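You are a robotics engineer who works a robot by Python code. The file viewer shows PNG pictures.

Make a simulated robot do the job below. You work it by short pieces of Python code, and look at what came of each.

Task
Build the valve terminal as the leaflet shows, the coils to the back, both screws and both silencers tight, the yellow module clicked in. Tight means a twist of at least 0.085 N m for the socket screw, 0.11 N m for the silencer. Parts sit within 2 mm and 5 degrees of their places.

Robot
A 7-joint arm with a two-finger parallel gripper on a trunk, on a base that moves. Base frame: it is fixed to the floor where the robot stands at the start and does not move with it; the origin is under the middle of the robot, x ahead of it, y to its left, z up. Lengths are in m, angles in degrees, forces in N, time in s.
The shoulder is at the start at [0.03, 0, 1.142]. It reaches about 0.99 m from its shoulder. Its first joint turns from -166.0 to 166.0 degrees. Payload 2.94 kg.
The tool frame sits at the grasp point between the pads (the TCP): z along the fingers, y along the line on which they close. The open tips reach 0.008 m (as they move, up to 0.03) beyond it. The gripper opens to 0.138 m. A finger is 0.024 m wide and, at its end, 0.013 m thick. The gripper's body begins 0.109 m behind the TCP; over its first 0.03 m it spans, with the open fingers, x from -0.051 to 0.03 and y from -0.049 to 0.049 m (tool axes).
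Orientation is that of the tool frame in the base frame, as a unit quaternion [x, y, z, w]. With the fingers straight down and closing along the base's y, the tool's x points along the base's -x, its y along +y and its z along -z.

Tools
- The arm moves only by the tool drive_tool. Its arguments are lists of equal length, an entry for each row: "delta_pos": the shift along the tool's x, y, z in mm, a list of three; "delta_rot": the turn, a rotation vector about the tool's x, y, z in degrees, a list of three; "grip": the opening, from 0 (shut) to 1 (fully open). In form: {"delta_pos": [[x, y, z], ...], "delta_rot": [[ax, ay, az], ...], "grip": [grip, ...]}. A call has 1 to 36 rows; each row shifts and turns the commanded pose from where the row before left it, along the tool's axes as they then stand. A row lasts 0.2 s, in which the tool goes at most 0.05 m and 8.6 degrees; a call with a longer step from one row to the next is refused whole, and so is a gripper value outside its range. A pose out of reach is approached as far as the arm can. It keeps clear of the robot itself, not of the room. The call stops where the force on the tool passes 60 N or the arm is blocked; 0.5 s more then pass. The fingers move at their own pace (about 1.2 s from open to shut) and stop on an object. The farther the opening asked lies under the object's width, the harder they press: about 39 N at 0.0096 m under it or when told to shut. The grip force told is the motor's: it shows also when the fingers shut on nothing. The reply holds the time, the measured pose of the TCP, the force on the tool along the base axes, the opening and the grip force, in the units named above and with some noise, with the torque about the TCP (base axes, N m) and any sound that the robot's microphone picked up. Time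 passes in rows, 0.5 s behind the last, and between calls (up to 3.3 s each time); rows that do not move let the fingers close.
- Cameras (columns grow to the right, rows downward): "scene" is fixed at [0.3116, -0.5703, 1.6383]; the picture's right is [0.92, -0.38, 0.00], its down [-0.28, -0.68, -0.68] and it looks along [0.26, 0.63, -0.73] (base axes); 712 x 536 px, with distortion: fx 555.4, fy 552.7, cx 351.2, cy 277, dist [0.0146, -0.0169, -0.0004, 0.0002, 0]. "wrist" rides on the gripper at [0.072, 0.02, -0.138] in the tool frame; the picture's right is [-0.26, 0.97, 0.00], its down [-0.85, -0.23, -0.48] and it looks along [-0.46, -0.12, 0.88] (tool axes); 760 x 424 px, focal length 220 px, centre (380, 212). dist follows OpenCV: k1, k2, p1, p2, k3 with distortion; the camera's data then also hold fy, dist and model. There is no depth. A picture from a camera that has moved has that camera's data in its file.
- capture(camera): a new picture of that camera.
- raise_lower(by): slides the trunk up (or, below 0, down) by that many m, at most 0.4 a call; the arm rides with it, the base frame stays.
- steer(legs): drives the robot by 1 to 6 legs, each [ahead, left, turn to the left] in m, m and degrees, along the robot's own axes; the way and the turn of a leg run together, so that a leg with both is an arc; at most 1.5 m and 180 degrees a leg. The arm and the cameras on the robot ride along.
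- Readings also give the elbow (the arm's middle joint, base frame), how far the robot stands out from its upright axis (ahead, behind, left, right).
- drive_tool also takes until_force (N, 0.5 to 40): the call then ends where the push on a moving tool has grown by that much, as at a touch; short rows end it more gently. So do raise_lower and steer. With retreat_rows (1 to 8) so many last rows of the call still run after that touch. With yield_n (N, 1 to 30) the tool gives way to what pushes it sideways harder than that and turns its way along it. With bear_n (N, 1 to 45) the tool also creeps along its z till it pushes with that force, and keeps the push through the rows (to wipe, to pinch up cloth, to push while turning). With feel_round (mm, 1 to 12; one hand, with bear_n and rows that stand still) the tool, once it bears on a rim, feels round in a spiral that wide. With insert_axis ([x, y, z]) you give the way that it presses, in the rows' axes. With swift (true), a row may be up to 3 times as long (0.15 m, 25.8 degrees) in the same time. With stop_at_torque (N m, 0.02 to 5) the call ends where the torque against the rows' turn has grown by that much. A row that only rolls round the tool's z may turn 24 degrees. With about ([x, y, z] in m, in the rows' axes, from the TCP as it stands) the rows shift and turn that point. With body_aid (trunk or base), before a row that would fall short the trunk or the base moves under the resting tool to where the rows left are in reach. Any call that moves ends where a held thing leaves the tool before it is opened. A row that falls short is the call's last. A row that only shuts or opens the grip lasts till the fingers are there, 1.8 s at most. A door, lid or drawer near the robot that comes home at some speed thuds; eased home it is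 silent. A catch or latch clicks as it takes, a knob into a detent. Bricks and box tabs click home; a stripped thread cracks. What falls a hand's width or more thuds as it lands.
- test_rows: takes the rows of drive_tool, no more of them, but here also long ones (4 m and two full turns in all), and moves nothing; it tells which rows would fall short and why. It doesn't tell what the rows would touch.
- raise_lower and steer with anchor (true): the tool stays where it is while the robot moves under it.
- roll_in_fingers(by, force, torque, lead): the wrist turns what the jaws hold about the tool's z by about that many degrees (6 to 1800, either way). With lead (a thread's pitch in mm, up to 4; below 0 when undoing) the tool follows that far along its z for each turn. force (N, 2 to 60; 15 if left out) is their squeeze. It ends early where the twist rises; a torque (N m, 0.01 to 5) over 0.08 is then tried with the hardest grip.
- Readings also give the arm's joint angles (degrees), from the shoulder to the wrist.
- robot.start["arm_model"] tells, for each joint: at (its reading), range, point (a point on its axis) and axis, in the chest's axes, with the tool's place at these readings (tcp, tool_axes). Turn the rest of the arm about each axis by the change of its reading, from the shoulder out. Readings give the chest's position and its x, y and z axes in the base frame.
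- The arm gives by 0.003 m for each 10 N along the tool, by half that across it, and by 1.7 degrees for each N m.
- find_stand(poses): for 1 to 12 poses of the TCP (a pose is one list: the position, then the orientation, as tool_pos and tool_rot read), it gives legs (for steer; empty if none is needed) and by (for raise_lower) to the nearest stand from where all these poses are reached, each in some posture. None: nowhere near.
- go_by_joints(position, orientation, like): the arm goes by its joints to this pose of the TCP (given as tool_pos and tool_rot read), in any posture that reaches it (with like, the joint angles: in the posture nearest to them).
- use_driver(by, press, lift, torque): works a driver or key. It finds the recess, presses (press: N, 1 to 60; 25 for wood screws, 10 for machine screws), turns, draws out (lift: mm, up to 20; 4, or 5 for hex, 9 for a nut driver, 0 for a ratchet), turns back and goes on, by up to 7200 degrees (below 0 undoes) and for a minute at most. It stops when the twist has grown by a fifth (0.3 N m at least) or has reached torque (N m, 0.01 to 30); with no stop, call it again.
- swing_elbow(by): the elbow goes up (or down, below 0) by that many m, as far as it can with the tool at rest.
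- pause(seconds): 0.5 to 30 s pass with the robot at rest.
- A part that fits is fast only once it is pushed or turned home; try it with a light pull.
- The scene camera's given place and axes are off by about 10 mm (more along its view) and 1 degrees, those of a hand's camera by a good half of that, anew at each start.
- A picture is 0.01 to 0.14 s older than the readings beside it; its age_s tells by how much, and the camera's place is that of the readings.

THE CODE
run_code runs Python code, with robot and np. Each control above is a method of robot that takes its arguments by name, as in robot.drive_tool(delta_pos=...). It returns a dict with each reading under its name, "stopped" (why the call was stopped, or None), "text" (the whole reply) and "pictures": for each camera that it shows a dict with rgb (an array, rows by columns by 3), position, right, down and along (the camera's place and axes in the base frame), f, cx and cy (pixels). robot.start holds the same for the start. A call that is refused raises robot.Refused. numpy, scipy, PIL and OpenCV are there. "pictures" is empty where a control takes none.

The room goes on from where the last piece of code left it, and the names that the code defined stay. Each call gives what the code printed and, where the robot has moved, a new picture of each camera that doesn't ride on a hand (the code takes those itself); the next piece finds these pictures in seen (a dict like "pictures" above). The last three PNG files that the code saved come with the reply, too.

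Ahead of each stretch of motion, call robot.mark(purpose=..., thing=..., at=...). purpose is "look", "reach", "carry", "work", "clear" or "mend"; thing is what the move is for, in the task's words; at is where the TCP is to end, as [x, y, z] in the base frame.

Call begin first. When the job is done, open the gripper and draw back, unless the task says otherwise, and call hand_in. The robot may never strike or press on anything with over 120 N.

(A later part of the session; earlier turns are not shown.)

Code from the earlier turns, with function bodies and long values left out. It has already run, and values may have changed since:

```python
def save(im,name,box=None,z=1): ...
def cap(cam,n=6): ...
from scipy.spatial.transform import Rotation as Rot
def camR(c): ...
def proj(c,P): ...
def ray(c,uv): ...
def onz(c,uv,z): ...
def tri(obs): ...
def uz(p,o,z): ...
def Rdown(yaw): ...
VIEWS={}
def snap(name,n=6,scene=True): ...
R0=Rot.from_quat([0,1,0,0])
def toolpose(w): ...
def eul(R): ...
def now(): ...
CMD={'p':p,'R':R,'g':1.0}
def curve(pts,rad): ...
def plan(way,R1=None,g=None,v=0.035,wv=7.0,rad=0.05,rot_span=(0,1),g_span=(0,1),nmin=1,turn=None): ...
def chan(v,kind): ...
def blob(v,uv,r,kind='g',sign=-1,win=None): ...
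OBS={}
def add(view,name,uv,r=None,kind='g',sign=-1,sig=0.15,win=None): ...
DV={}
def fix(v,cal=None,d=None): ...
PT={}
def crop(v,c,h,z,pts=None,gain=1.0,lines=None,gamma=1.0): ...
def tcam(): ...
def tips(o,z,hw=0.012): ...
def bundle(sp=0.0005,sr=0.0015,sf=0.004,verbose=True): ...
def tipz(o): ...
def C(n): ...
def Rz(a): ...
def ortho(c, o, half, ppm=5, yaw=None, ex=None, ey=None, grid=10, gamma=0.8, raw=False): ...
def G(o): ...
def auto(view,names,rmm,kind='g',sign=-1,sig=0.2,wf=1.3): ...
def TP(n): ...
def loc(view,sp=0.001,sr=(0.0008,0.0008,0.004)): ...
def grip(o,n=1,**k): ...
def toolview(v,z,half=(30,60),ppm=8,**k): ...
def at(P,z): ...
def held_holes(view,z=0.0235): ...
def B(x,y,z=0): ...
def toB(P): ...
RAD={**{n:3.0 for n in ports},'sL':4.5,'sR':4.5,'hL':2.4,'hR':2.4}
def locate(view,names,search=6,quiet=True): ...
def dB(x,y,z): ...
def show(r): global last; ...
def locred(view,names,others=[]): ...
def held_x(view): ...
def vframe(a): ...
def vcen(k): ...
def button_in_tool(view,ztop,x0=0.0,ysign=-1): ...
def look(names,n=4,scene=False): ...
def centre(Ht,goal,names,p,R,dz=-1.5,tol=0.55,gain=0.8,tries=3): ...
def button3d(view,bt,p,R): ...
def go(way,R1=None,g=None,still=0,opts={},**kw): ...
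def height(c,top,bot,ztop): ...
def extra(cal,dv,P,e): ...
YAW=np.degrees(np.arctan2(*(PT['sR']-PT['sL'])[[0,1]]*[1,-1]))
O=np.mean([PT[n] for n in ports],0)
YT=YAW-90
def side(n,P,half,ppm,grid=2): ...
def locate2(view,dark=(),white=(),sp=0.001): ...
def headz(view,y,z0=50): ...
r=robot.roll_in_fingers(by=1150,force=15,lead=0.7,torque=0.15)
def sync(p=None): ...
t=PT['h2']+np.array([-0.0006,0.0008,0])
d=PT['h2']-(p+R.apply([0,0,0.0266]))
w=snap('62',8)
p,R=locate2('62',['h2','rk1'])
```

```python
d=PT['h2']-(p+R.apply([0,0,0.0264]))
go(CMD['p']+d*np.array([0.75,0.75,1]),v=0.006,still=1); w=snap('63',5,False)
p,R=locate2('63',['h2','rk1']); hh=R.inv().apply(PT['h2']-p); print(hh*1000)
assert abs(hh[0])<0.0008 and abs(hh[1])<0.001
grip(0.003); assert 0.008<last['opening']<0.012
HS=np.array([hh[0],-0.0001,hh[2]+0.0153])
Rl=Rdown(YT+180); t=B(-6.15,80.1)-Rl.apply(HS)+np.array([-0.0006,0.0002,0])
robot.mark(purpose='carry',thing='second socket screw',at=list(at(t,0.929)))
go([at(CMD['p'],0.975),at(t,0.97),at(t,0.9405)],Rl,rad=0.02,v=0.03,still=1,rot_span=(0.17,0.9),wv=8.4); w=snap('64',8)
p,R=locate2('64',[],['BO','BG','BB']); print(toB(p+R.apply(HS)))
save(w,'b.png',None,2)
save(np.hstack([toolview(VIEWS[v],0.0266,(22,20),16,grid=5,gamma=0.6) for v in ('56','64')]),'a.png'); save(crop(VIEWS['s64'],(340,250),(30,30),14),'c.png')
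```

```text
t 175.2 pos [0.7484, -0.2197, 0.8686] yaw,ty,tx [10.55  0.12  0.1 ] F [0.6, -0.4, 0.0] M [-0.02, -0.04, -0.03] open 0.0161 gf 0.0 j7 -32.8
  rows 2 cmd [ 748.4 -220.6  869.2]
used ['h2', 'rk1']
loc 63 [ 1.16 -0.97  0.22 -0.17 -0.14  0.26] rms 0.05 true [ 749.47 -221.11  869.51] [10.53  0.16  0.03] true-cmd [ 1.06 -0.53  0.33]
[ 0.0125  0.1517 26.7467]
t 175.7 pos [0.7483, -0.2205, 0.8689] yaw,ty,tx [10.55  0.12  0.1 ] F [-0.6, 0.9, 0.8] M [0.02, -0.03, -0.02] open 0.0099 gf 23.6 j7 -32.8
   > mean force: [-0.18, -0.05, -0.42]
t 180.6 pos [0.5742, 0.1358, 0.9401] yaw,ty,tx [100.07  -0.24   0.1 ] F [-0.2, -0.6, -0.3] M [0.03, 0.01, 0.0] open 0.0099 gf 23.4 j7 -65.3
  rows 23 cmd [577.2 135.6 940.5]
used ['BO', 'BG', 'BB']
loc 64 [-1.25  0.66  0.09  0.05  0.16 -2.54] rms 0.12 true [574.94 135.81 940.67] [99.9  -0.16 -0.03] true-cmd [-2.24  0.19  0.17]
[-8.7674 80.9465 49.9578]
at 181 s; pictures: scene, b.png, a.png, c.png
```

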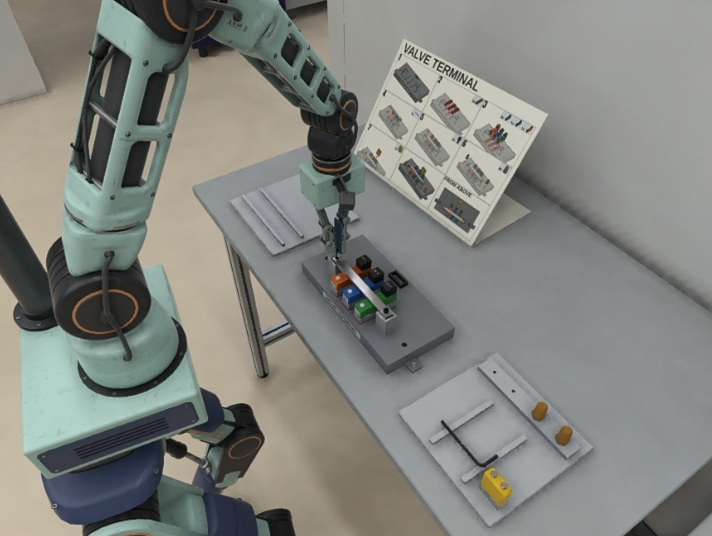

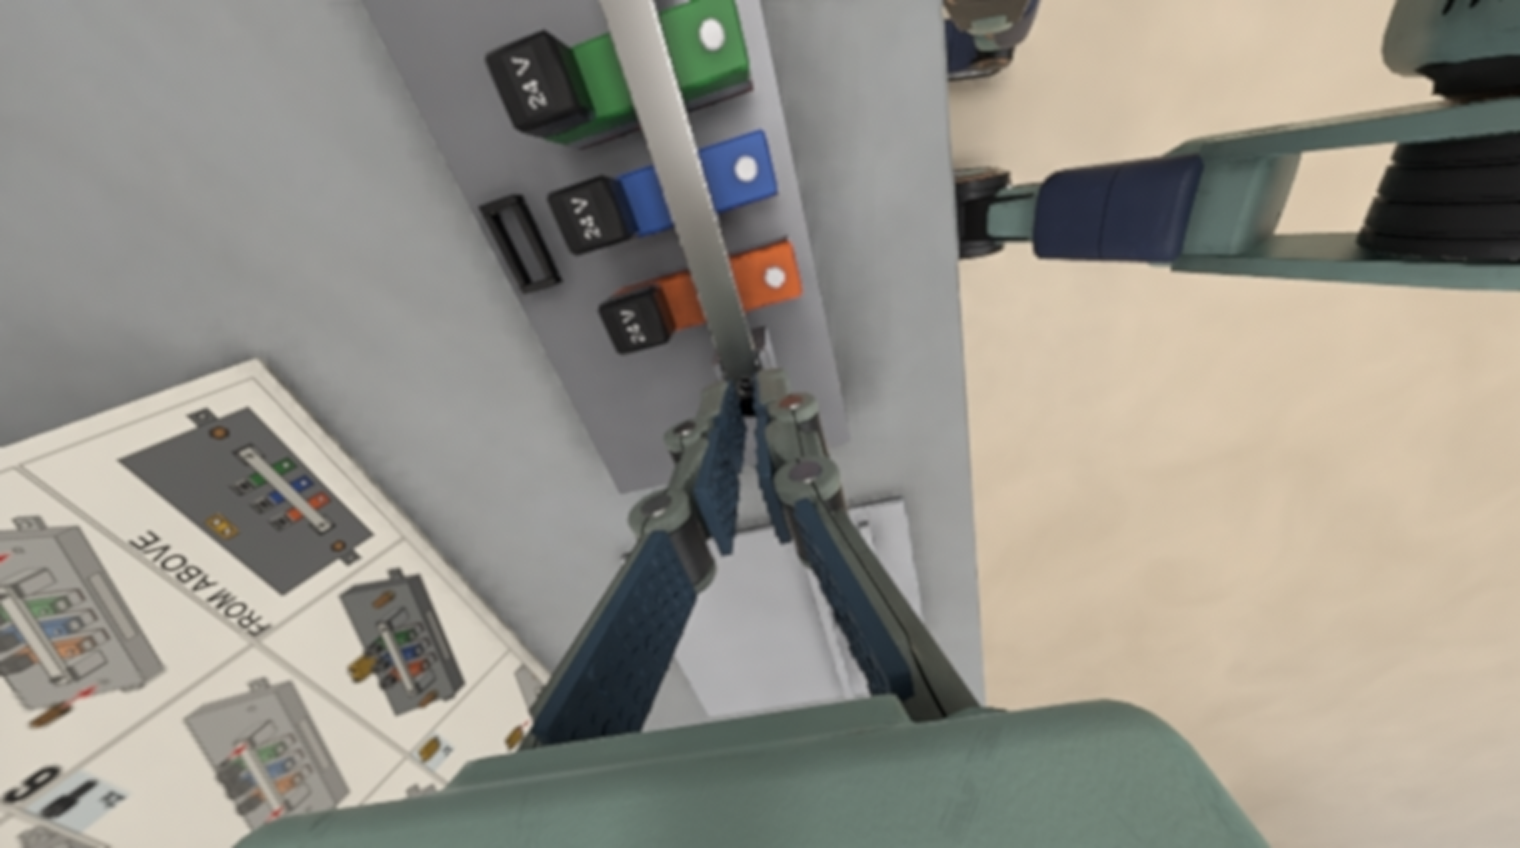

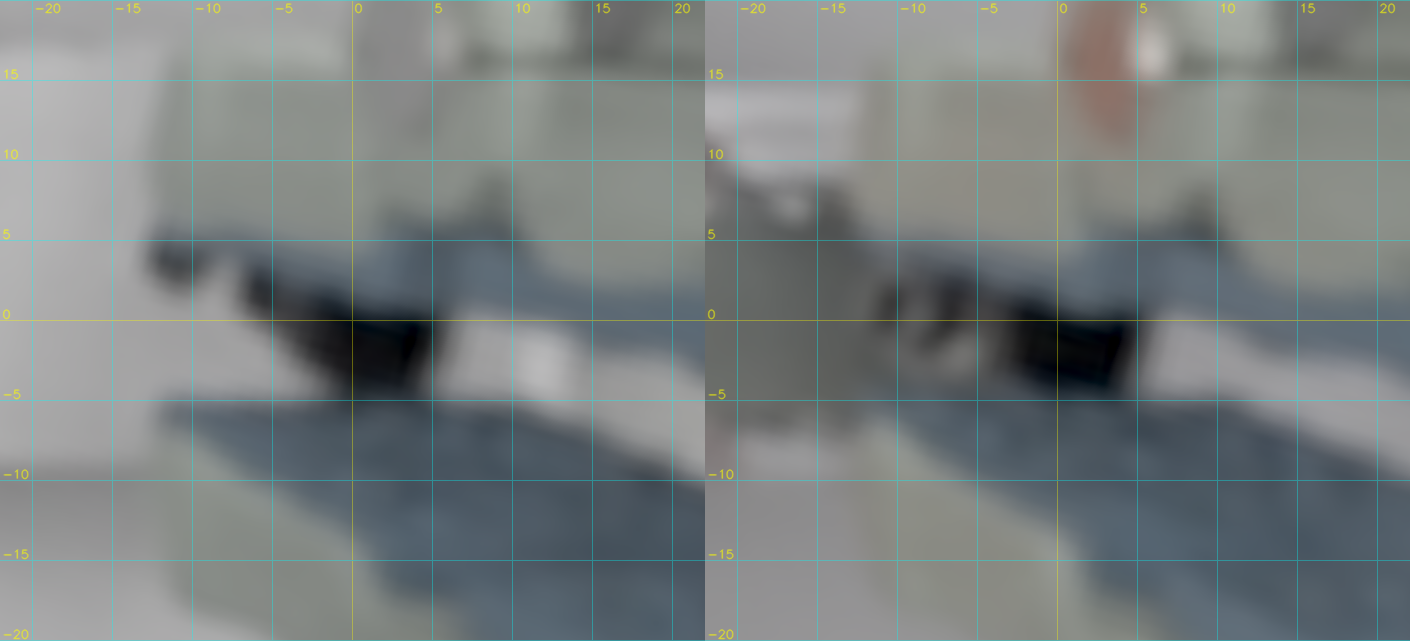

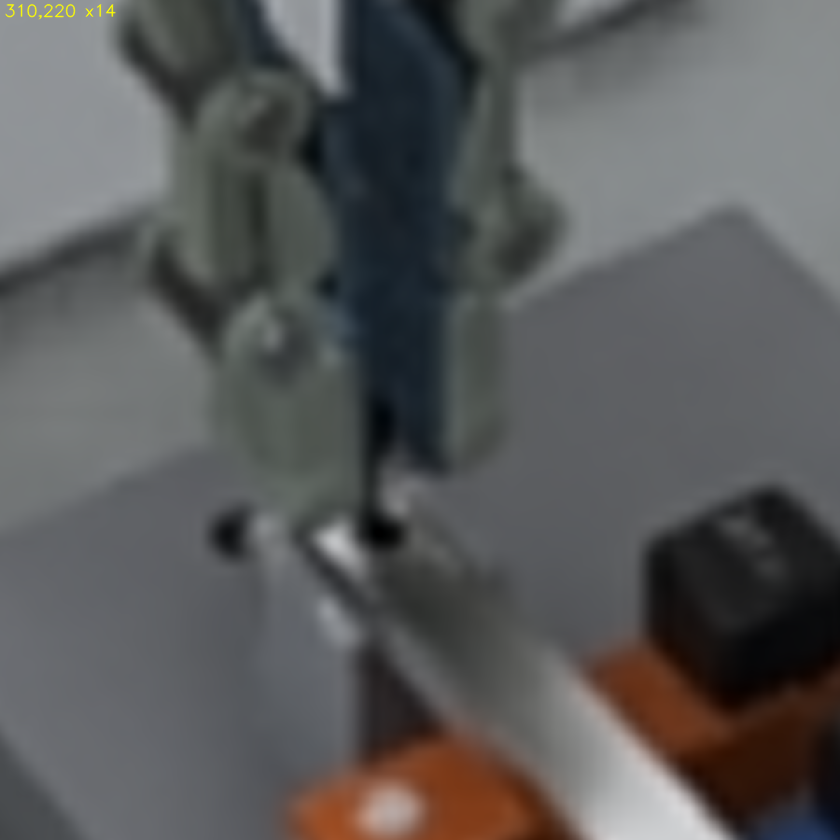

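```python
WB=['BO','BG','BB']
go(CMD['p']+dB(1.6,-0.6,-1.5),v=0.004,still=1); w=snap('65',5,False)
p,R=locate2('65',[],WB); e=toB(p+R.apply(HS))-[-6.15,80.1,0]; print(e)
if np.hypot(*e[:2])<0.9:
    c=dB(-0.6*e[0],-0.6*e[1],0)
    go([CMD['p']+c+dB(0,0,-1),CMD['p']+c+dB(0,0,-15.5)],v=0.002,rad=0.0005,opts=dict(until_force=3)); w=snap('66',6)
    p,R=locate2('66',[],WB); print(toB(p+R.apply(HS)))
    save(np.hstack([toolview(VIEWS[v],0.0266,(22,20),16,grid=5,gamma=0.6) for v in ('65','66')]),'a.png'); save(crop(VIEWS['s66'],(340,250),(30,30),14),'c.png')
```

```text
t 181.2 pos [0.5764, 0.134, 0.9387] yaw,ty,tx [100.07  -0.24   0.1 ] F [0.0, 0.8, 0.8] M [-0.04, 0.01, -0.02] open 0.0099 gf 23.0 j7 -65.4
  rows 2 cmd [578.9 135.3 939. ]
used ['BO', 'BG', 'BB']
loc 65 [-1.07  1.3  -0.26  0.17  0.15 -2.05] rms 0.07 true [576.69 135.21 939.67] [99.89 -0.22 -0.  ] true-cmd [-2.16 -0.09  0.67]
[-0.9411 -0.0396 48.9563]
at 181 s; pictures: scene
```

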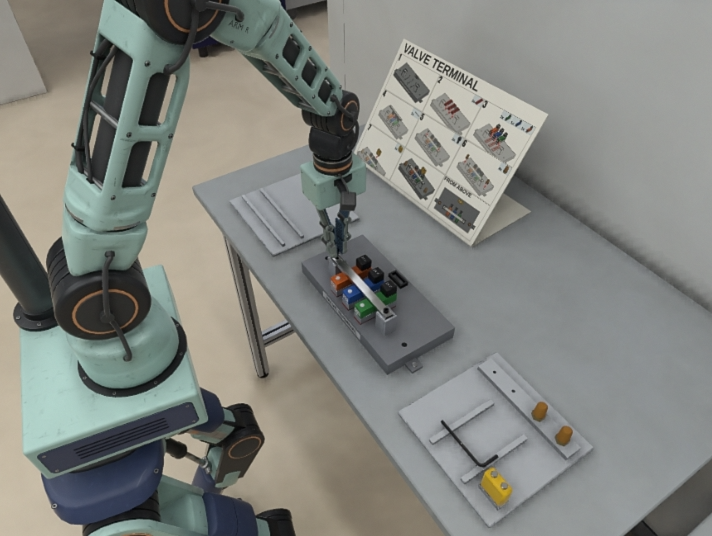

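```python
c=dB(0.5,0,0)
go([CMD['p']+c+dB(0,0,-1),CMD['p']+c+dB(0,0,-15.5)],v=0.002,rad=0.0005,opts=dict(until_force=3)); w=snap('66',6)
p,R=locate2('66',[],WB); print(toB(p+R.apply(HS)))
save(np.hstack([toolview(VIEWS[v],0.0266,(22,20),16,grid=5,gamma=0.6) for v in ('65','66')]),'a.png'); save(crop(VIEWS['s66'],(340,250),(30,30),14),'c.png')
```

```text
t 183.5 pos [0.5764, 0.1351, 0.9264] yaw,ty,tx [100.07  -0.24   0.1 ] F [0.0, 0.2, 0.3] M [0.01, -0.03, -0.02] open 0.0099 gf 23.2 j7 -64.5
   > stopped in row 9: the force on the tool changed by as much as was asked; the commanded pose now lies on the row's line, as far along as the tool got
  rows 10 cmd [579.3 135.4 927.1]
used ['BO', 'BG', 'BB']
loc 66 [-0.03  1.36  0.23  0.14  0.01 -3.21] rms 0.09 true [577.83 135.14 926.84] [99.91 -0.19 -0.01] true-cmd [-1.52 -0.25 -0.25]
[-6.0116 79.7855 36.1288]
at 184 s; pictures: scene, a.png, c.png
```

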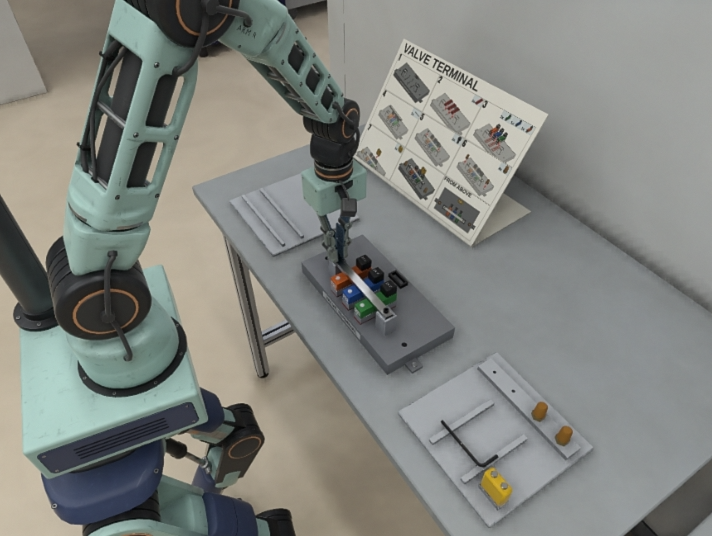

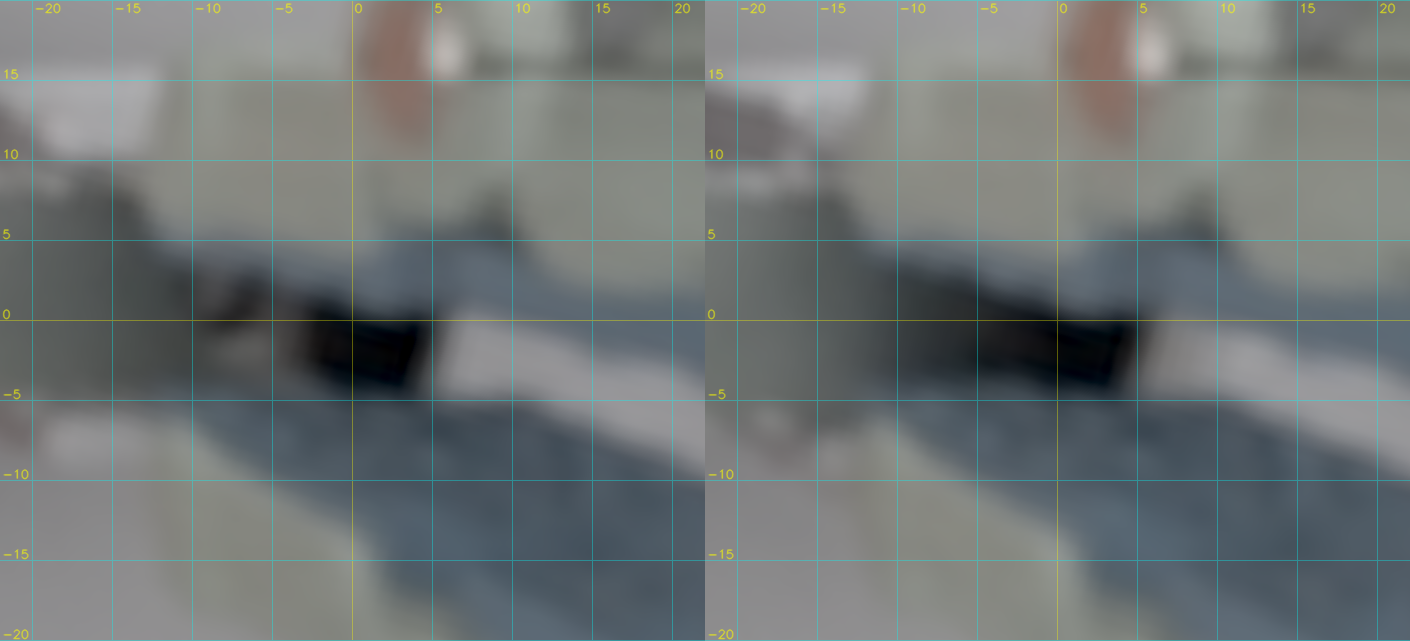

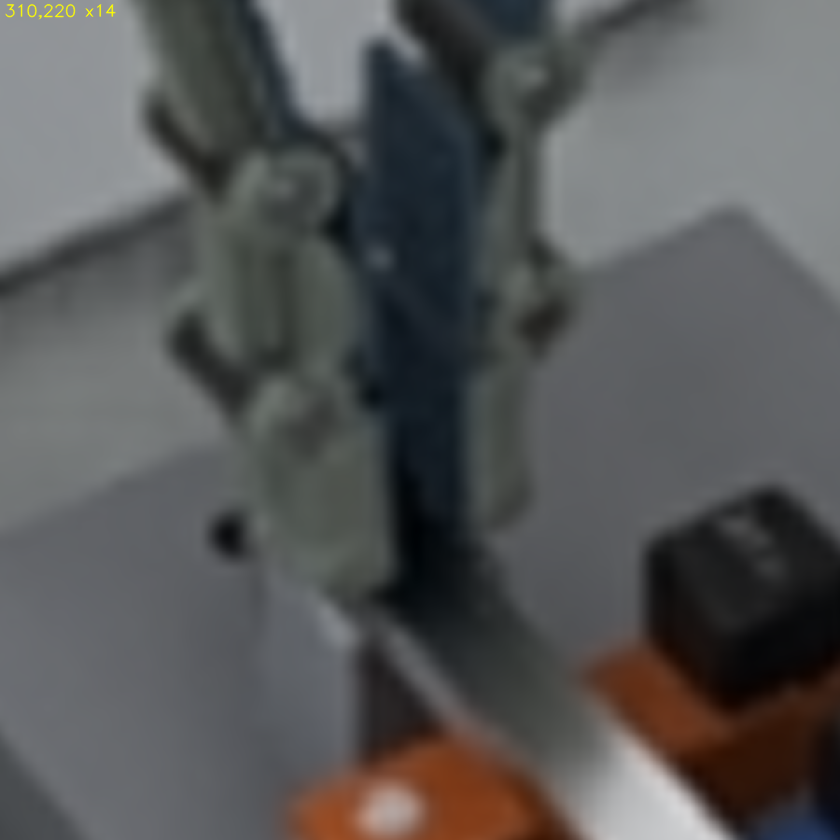

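```python
robot.mark(purpose='work',thing='second socket screw',at=list(CMD['p']-[0,0,0.002]))
r=robot.roll_in_fingers(by=1700,force=15,lead=0.45,torque=0.15); show(r)
w=snap('67',8); p,R=locate2('67',['sL'],WB); print(toB(p),eul(R),headz('67',80.1,48))
save(w,'b.png',None,2); save(toolview(w,0.0266,(25,25),16,grid=5,gamma=0.6),'a.png'); save(crop(VIEWS['s67'],(340,250),(30,30),14),'c.png')
```

```text
t 237.1 pos [0.5776, 0.1361, 0.9238] yaw,ty,tx [-48.93   0.53   0.49] F [0.9, 0.5, 0.1] M [-0.01, 0.0, -0.02] open 0.0158 gf 0.0 j7 62.3
   > mean force: [0.01, -0.06, -0.16]
   > fingers rolled: 1440.0
   > strokes: 10
   > stopped: the twist at the wrist rose to the torque asked for
used ['sL', 'BG']
loc 67 [ 1.58 -0.96 -5.37  0.04  0.01 22.09] rms 0.1 true [579.83 135.49 918.98] [-47.62   0.65   0.42] true-cmd [ 0.48  0.1  -8.11]
[-4.2131 79.8282 70.3112] [-47.6238   0.6523   0.419 ] (np.float64(50.1), np.float64(0.25165667934490854))
at 237 s; pictures: scene, b.png, a.png, c.png
```

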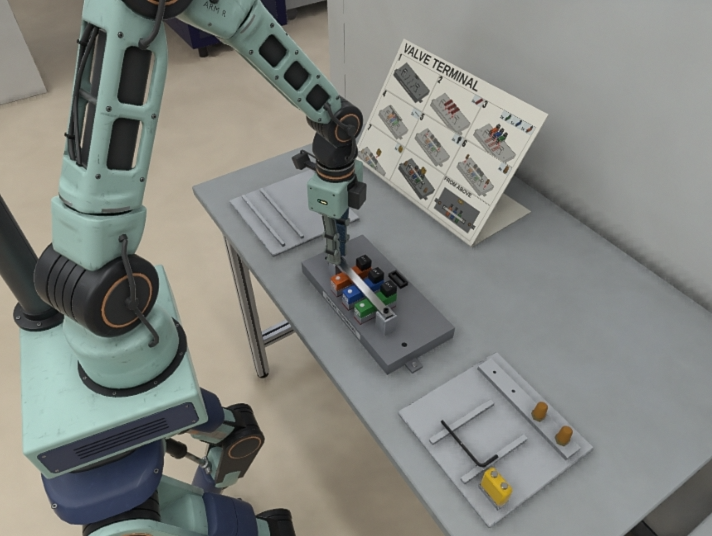

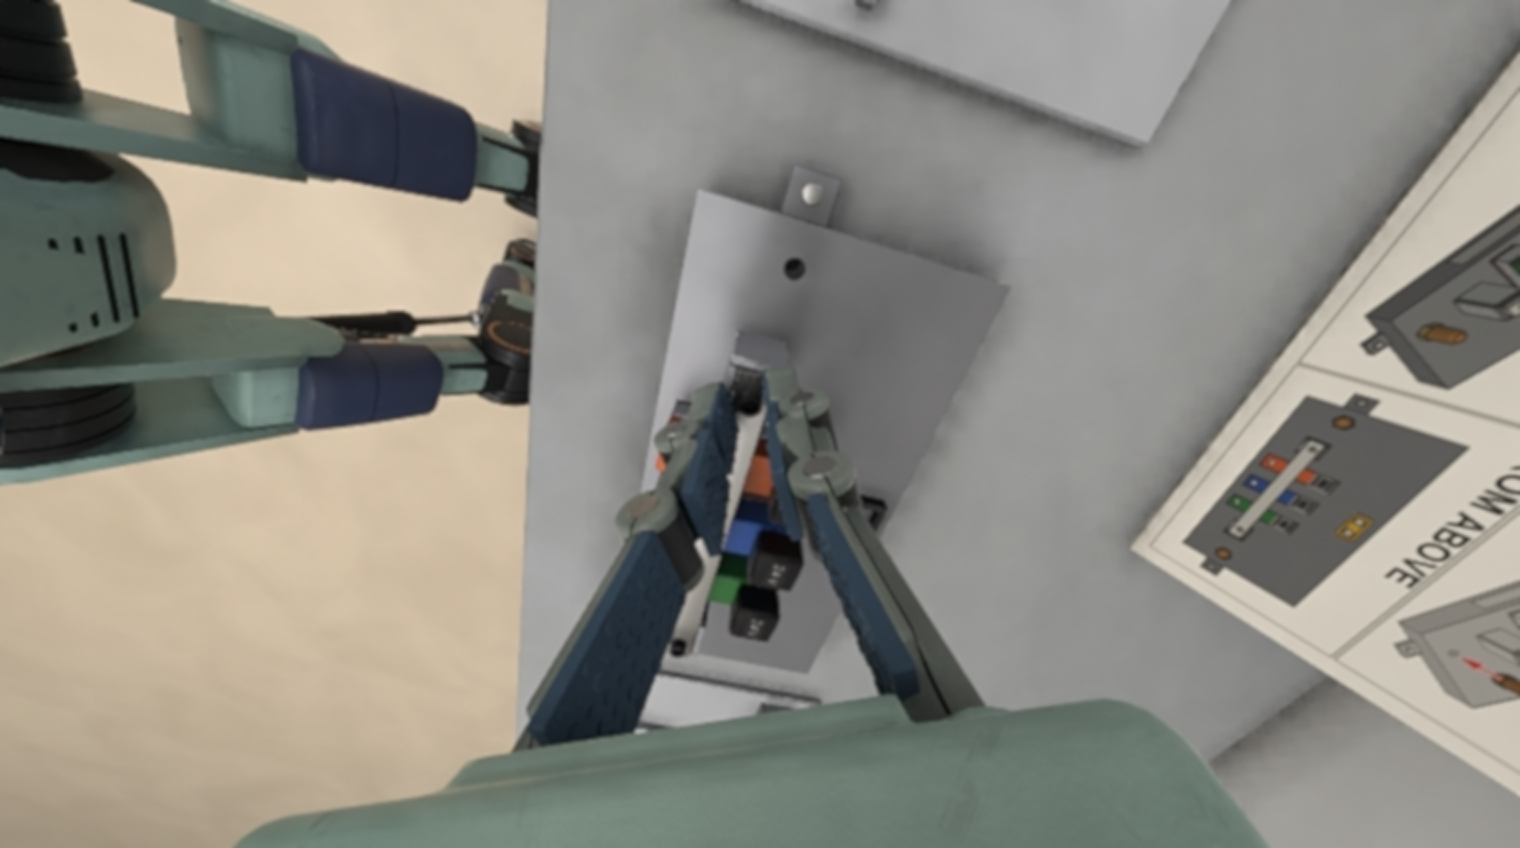

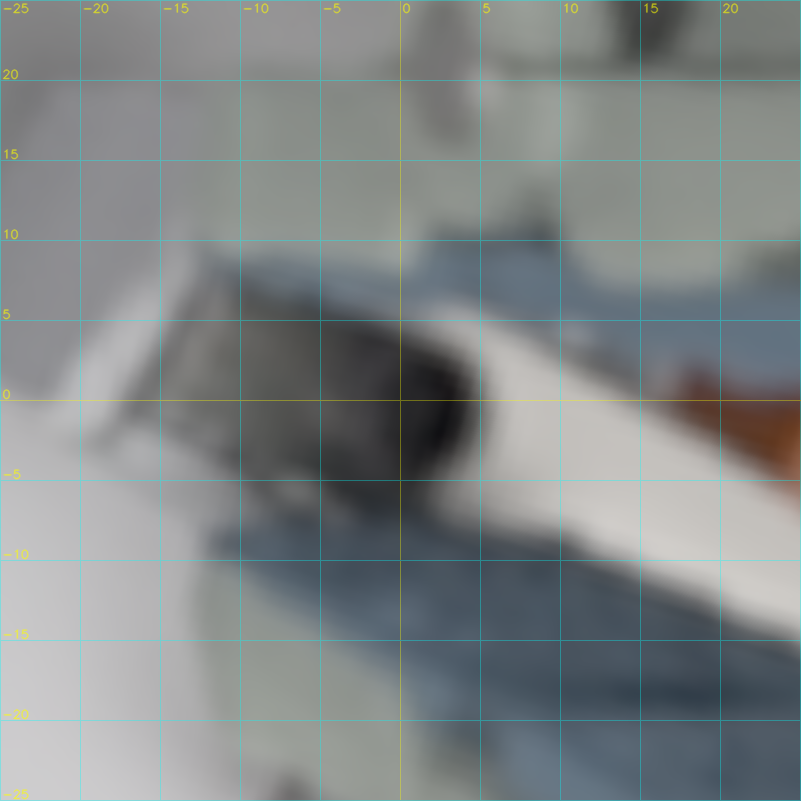

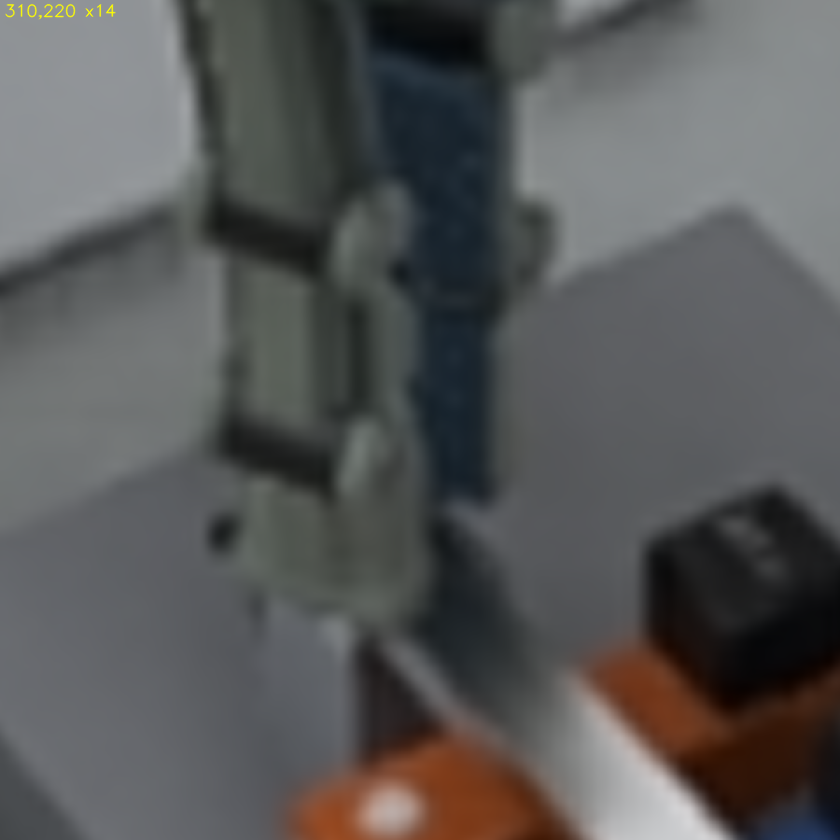

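```python
DV.pop('67',None)
for k in [k for k in OBS if k[0]=='67']: del OBS[k]
save(np.hstack([side(n,B(100.35,y,0),(15,32),12,5) for n,y in [('61',-355.7),('61',-405.8),('14',-355.7),('s61',-405.8)]]),'a.png')
for n,y in [('61',-355.7),('61',-405.8),('14',-355.7),('s61',-405.8)]:
    d=B(100.35,y,0)-C(n)['position']; print(np.degrees(np.arctan2(-d[2],np.hypot(*d[:2]))))
save(np.hstack([ortho(C(n),B(100.35,y,z),(15,15),13,grid=5) for n,y,z in [('53',-355.7,20),('53',-355.7,-8),('61',-355.7,20),('s61',-355.7,20)]]),'b.png')
save(np.hstack([ortho(C(n),PT[k],(12,12),20,grid=2) for n,k in [('6','sL'),('50','sR')]]),'c.png')
```

```text
57.42853887181639
48.64067648439905
23.60643243148033
56.95487706999326
at 237 s; pictures: a.png, b.png, c.png
```

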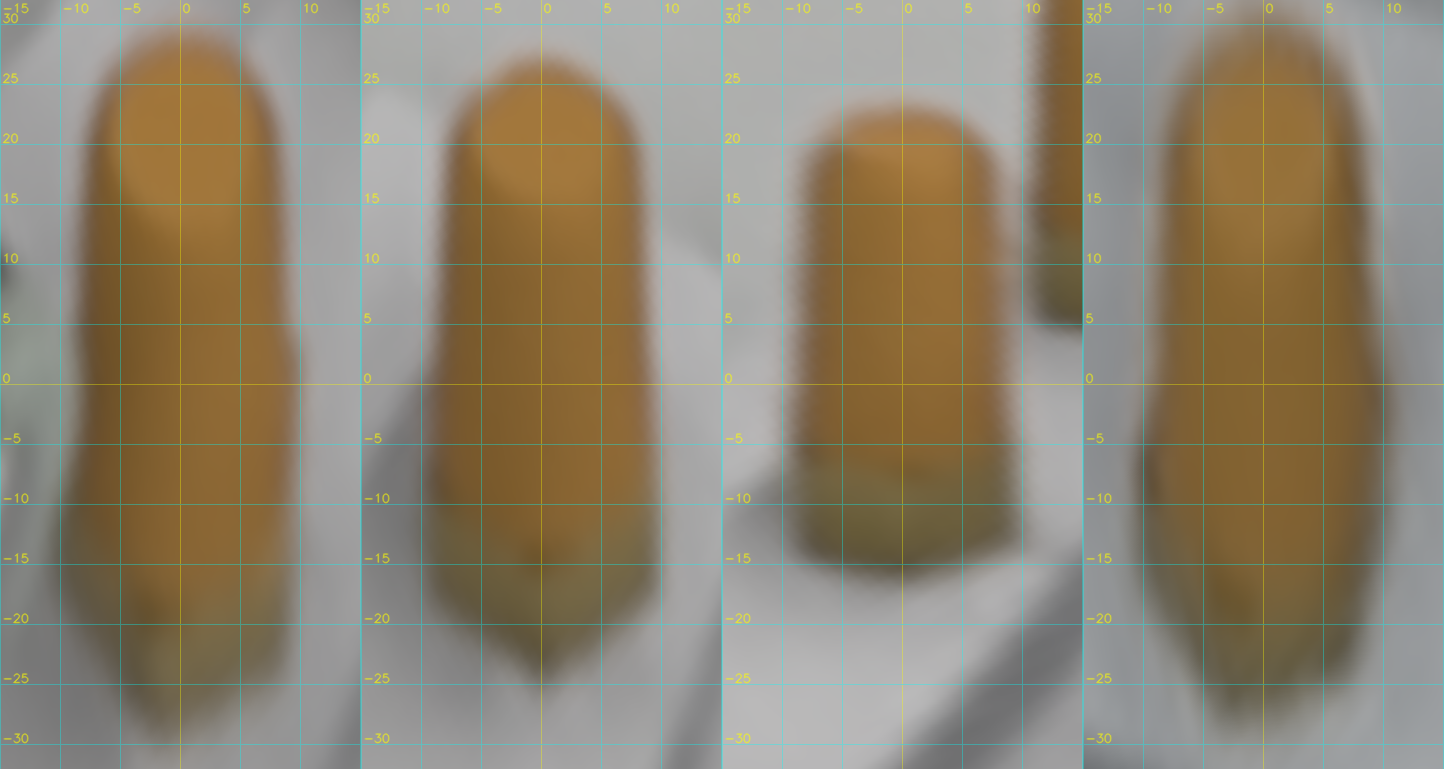

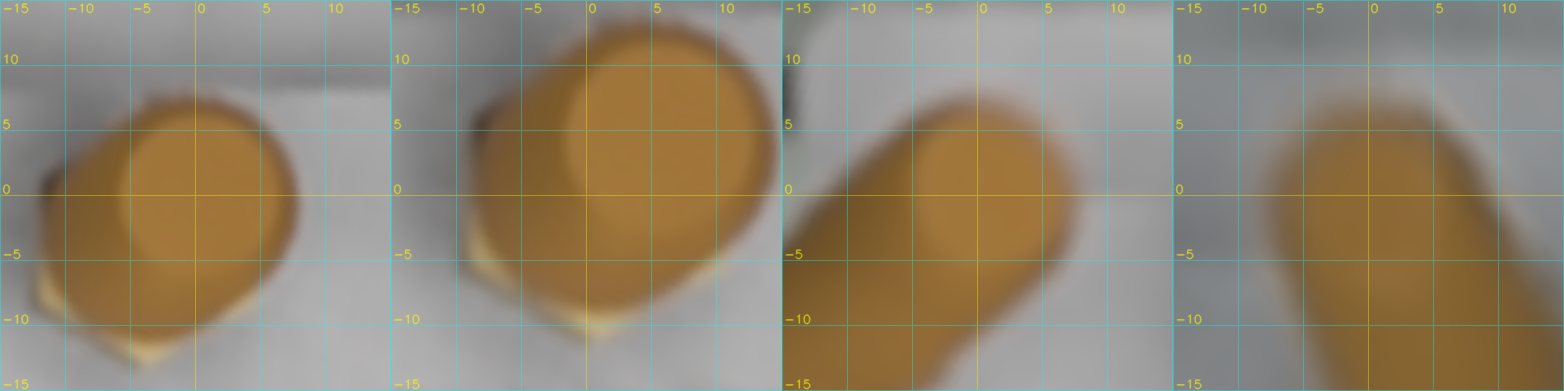

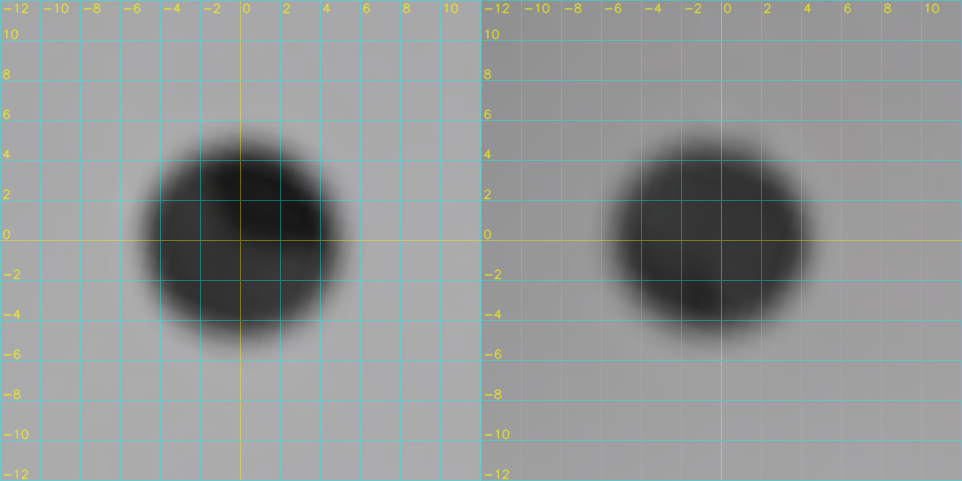

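```python
sync(); PT['rk2']=at(PT['h2'],O[2]-0.0118); RAD['rk2']=3.0
S1=B(100.55,-356.1,20.6); S2=B(100.55,-406.1,20.6)
robot.mark(purpose='reach',thing='first silencer',at=list(at(S1,0.8835)))
t=S1+np.array([-0.0005,0.0003,0])
go([at(CMD['p'],0.962),at(t,0.95),at(t,0.906)],Rdown(YAW),g=G(0.027),rad=0.018,still=1,rot_span=(0.12,0.88),g_span=(0.3,0.5),wv=8.4); w=snap('68',8)
p,R=locate2('68',['rk2','rk1']); print(R.inv().apply(S1-p)*1000)
save(w,'a.png',None,2); save(crop(VIEWS['s68'],(365,285),(50,50),10,pts=proj(C('s68'),np.array([B(-6.15,80.1,48),B(-6.15,-80.1,48)]))),'c.png')
save(np.hstack([ortho(C('68'),s,(15,15),16,grid=5) for s in (S1,S2)]),'b.png')
```

```text
t 241.2 pos [0.7603, -0.2753, 0.9062] yaw,ty,tx [10.21  0.11 -0.01] F [0.3, 0.2, 0.6] M [0.02, 0.0, 0.03] open 0.0256 gf 0.1 j7 -37.4
  rows 20 cmd [ 758.9 -275.   906. ]
used ['rk2', 'rk1']
loc 68 [ 2.86  0.1  -0.34  0.01 -0.26 -1.1 ] rms 0.08 true [ 761.83 -275.85  906.22] [10.09  0.28 -0.16] true-cmd [ 2.91 -0.84  0.22]
[ 2.085   1.0243 36.967 ]
at 241 s; pictures: scene, a.png, c.png, b.png
```

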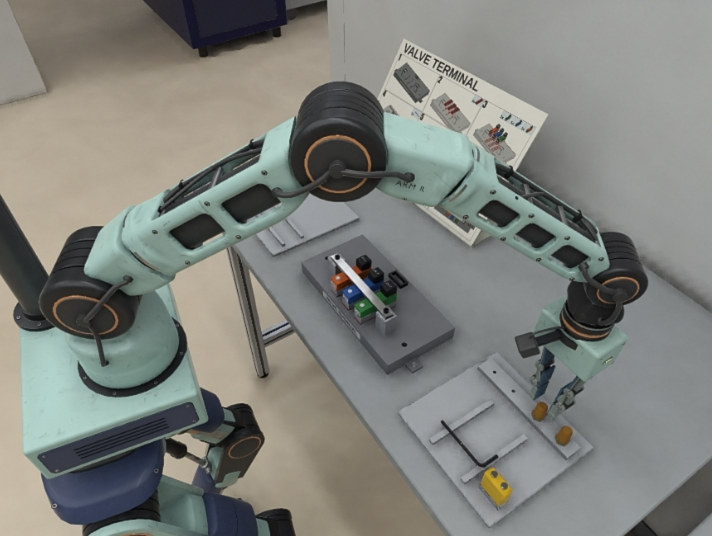

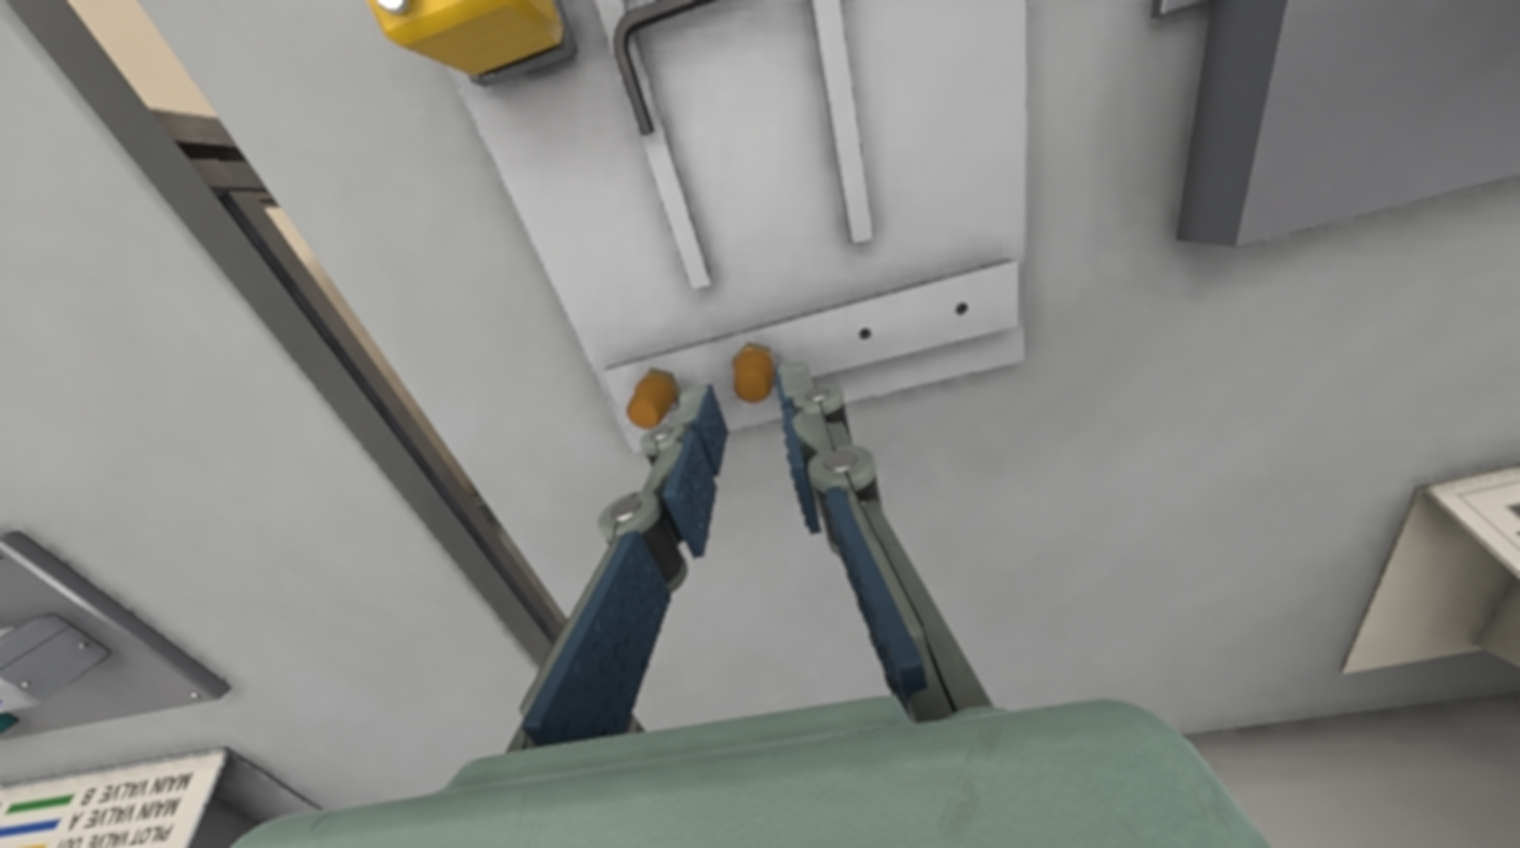

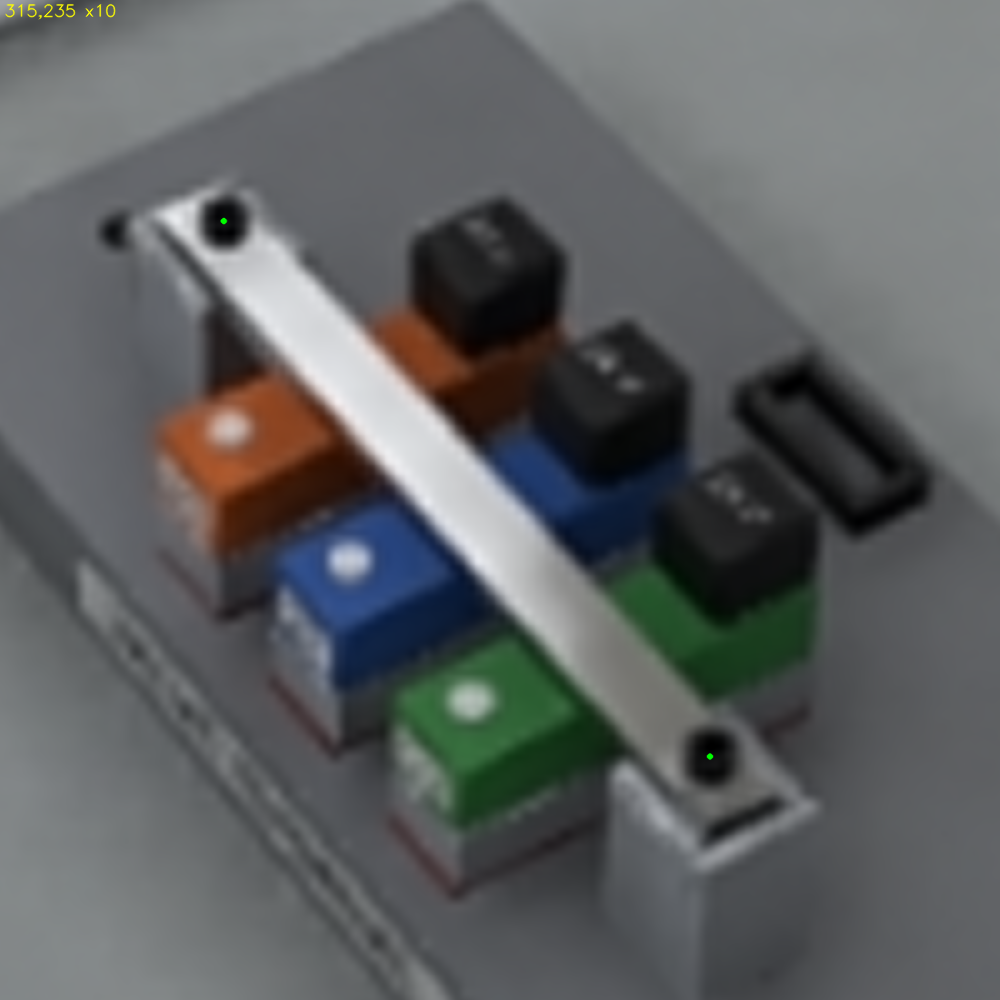

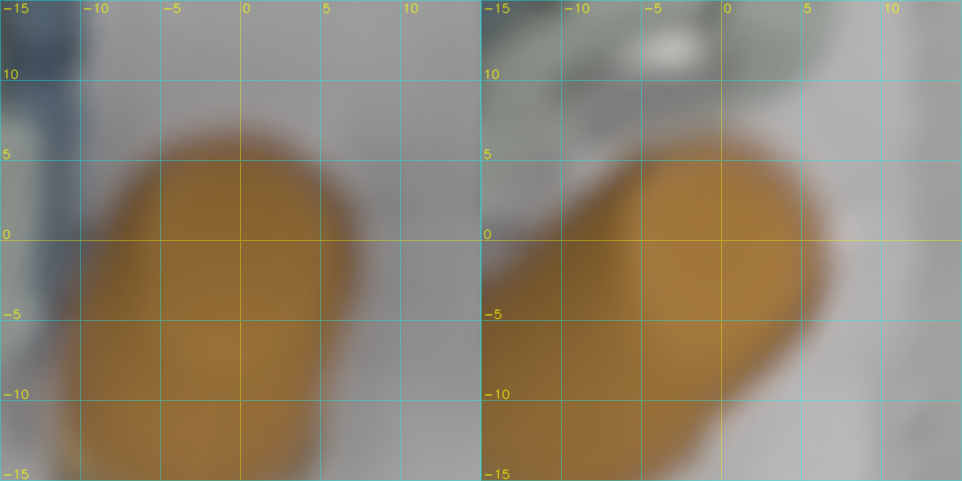

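```python
S1=B(100.4,-355.9,20.5); S2=B(100.4,-405.8,20.5)
CMD['R']=Rot.from_euler('zyx',[10.15,0.15,-0.08],degrees=True)*R0
d=S1-(p+R.apply([0,0,0.0143])); print(d*1000)
dd=d*np.array([0.7,0.8,1])
go([CMD['p']+dd*[1,1,0.25],CMD['p']+dd],Rdown(YAW),v=0.008,rad=0.003,still=1); w=snap('69',6,False)
p,R=locate2('69',['rk2','rk1']); hh=R.inv().apply(S1-p); print(hh*1000)
save(toolview(w,hh[2],(30,25),16,grid=5),'a.png')
```

```text
[ -2.5244   0.7512 -22.7576]
t 242.5 pos [0.7574, -0.2745, 0.883] yaw,ty,tx [10.21  0.11 -0.01] F [-0.2, 0.3, -1.2] M [0.01, 0.0, -0.01] open 0.0256 gf 0.1 j7 -37.5
  rows 5 cmd [ 757.2 -274.4  883.2]
used ['rk2', 'rk1']
loc 69 [ 1.05 -0.36 -0.78 -0.08 -0.1  -0.96] rms 0.07 true [ 758.99 -275.92  884.13] [10.11  0.08 -0.13] true-cmd [ 1.84 -1.51  0.88]
[-0.4083  0.7589 14.9567]
at 242 s; pictures: scene, a.png
```

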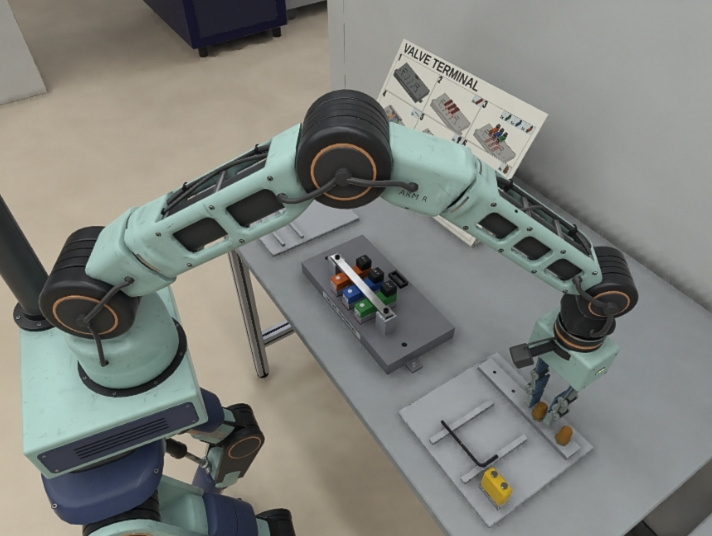

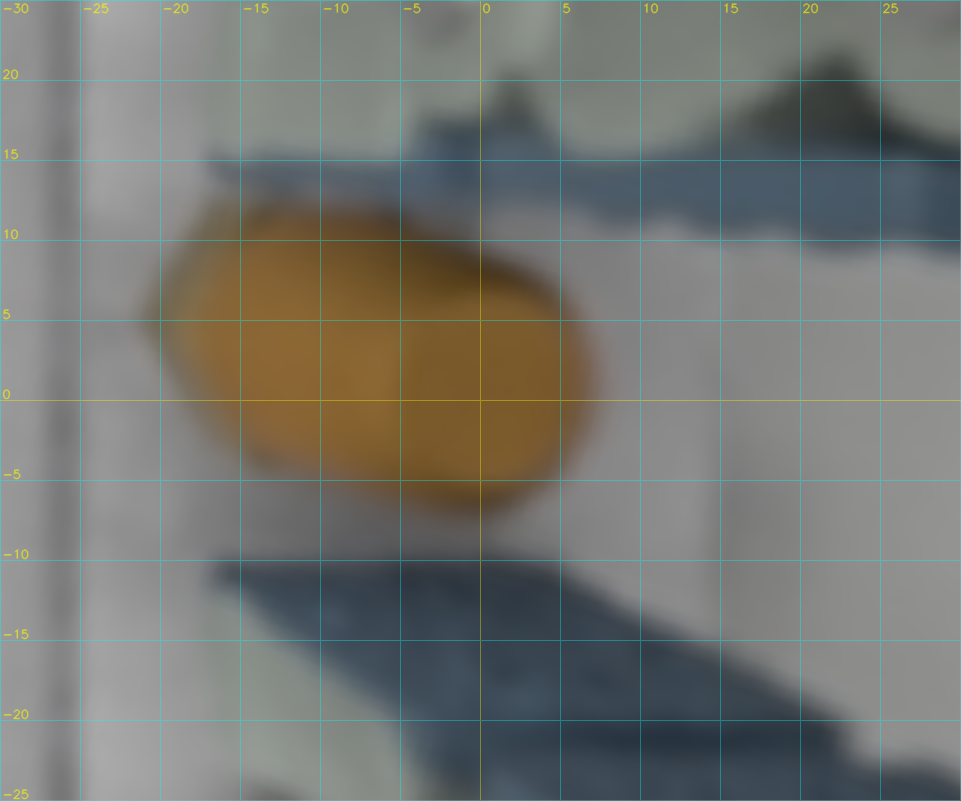

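```python
grip(0.010); assert 0.013<last['opening']<0.019
w=snap('70',5,False)
HS=np.array([-0.0003,-0.0001,hh[2]+0.0397])
Rl=Rdown(YT+180); t=PT['sR']-Rl.apply(HS)+np.array([0.0,0.0005,0])
robot.mark(purpose='carry',thing='first silencer',at=list(at(t,0.903)))
go([at(CMD['p'],0.945),at(t,0.94),at(t,0.910)],Rl,rad=0.02,v=0.03,still=1,rot_span=(0.17,0.92),wv=8.4); w=snap('71',8)
p,R=locate2('71',['rk1','rk2']); print(toB(p+R.apply(HS)))
save(w,'b.png',None,2)
save(np.hstack([toolview(VIEWS[v],hh[2],(25,20),15,grid=5,gamma=0.6) for v in ('70','71')]),'a.png'); save(crop(VIEWS['s71'],(402,325),(30,30),14,pts=proj(C('s71'),p+R.apply(np.array([HS,HS-[0,0,0.0397]])))),'c.png')
```

```text
t 243.5 pos [0.7574, -0.2745, 0.883] yaw,ty,tx [10.21  0.11 -0.01] F [0.7, 0.0, -0.3] M [0.04, -0.02, 0.0] open 0.0182 gf 24.0 j7 -37.5
   > mean force: [0.2, 0.15, -0.09]
t 247.6 pos [0.621, -0.0711, 0.9102] yaw,ty,tx [99.82 -0.15  0.18] F [-0.4, -0.1, -0.8] M [0.05, 0.04, 0.03] open 0.0182 gf 23.3 j7 -95.8
  rows 18 cmd [620.6 -70.4 910. ]
used ['rk1']
loc 71 [ 0.33  0.68  0.12  0.11 -0.07  0.38] rms 0.01 true [622.05 -73.14 910.41] [99.9  -0.05  0.15] true-cmd [ 1.48 -2.79  0.41]
[   0.9258 -132.543     7.0909]
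at 248 s; pictures: scene, b.png, a.png, c.png
```

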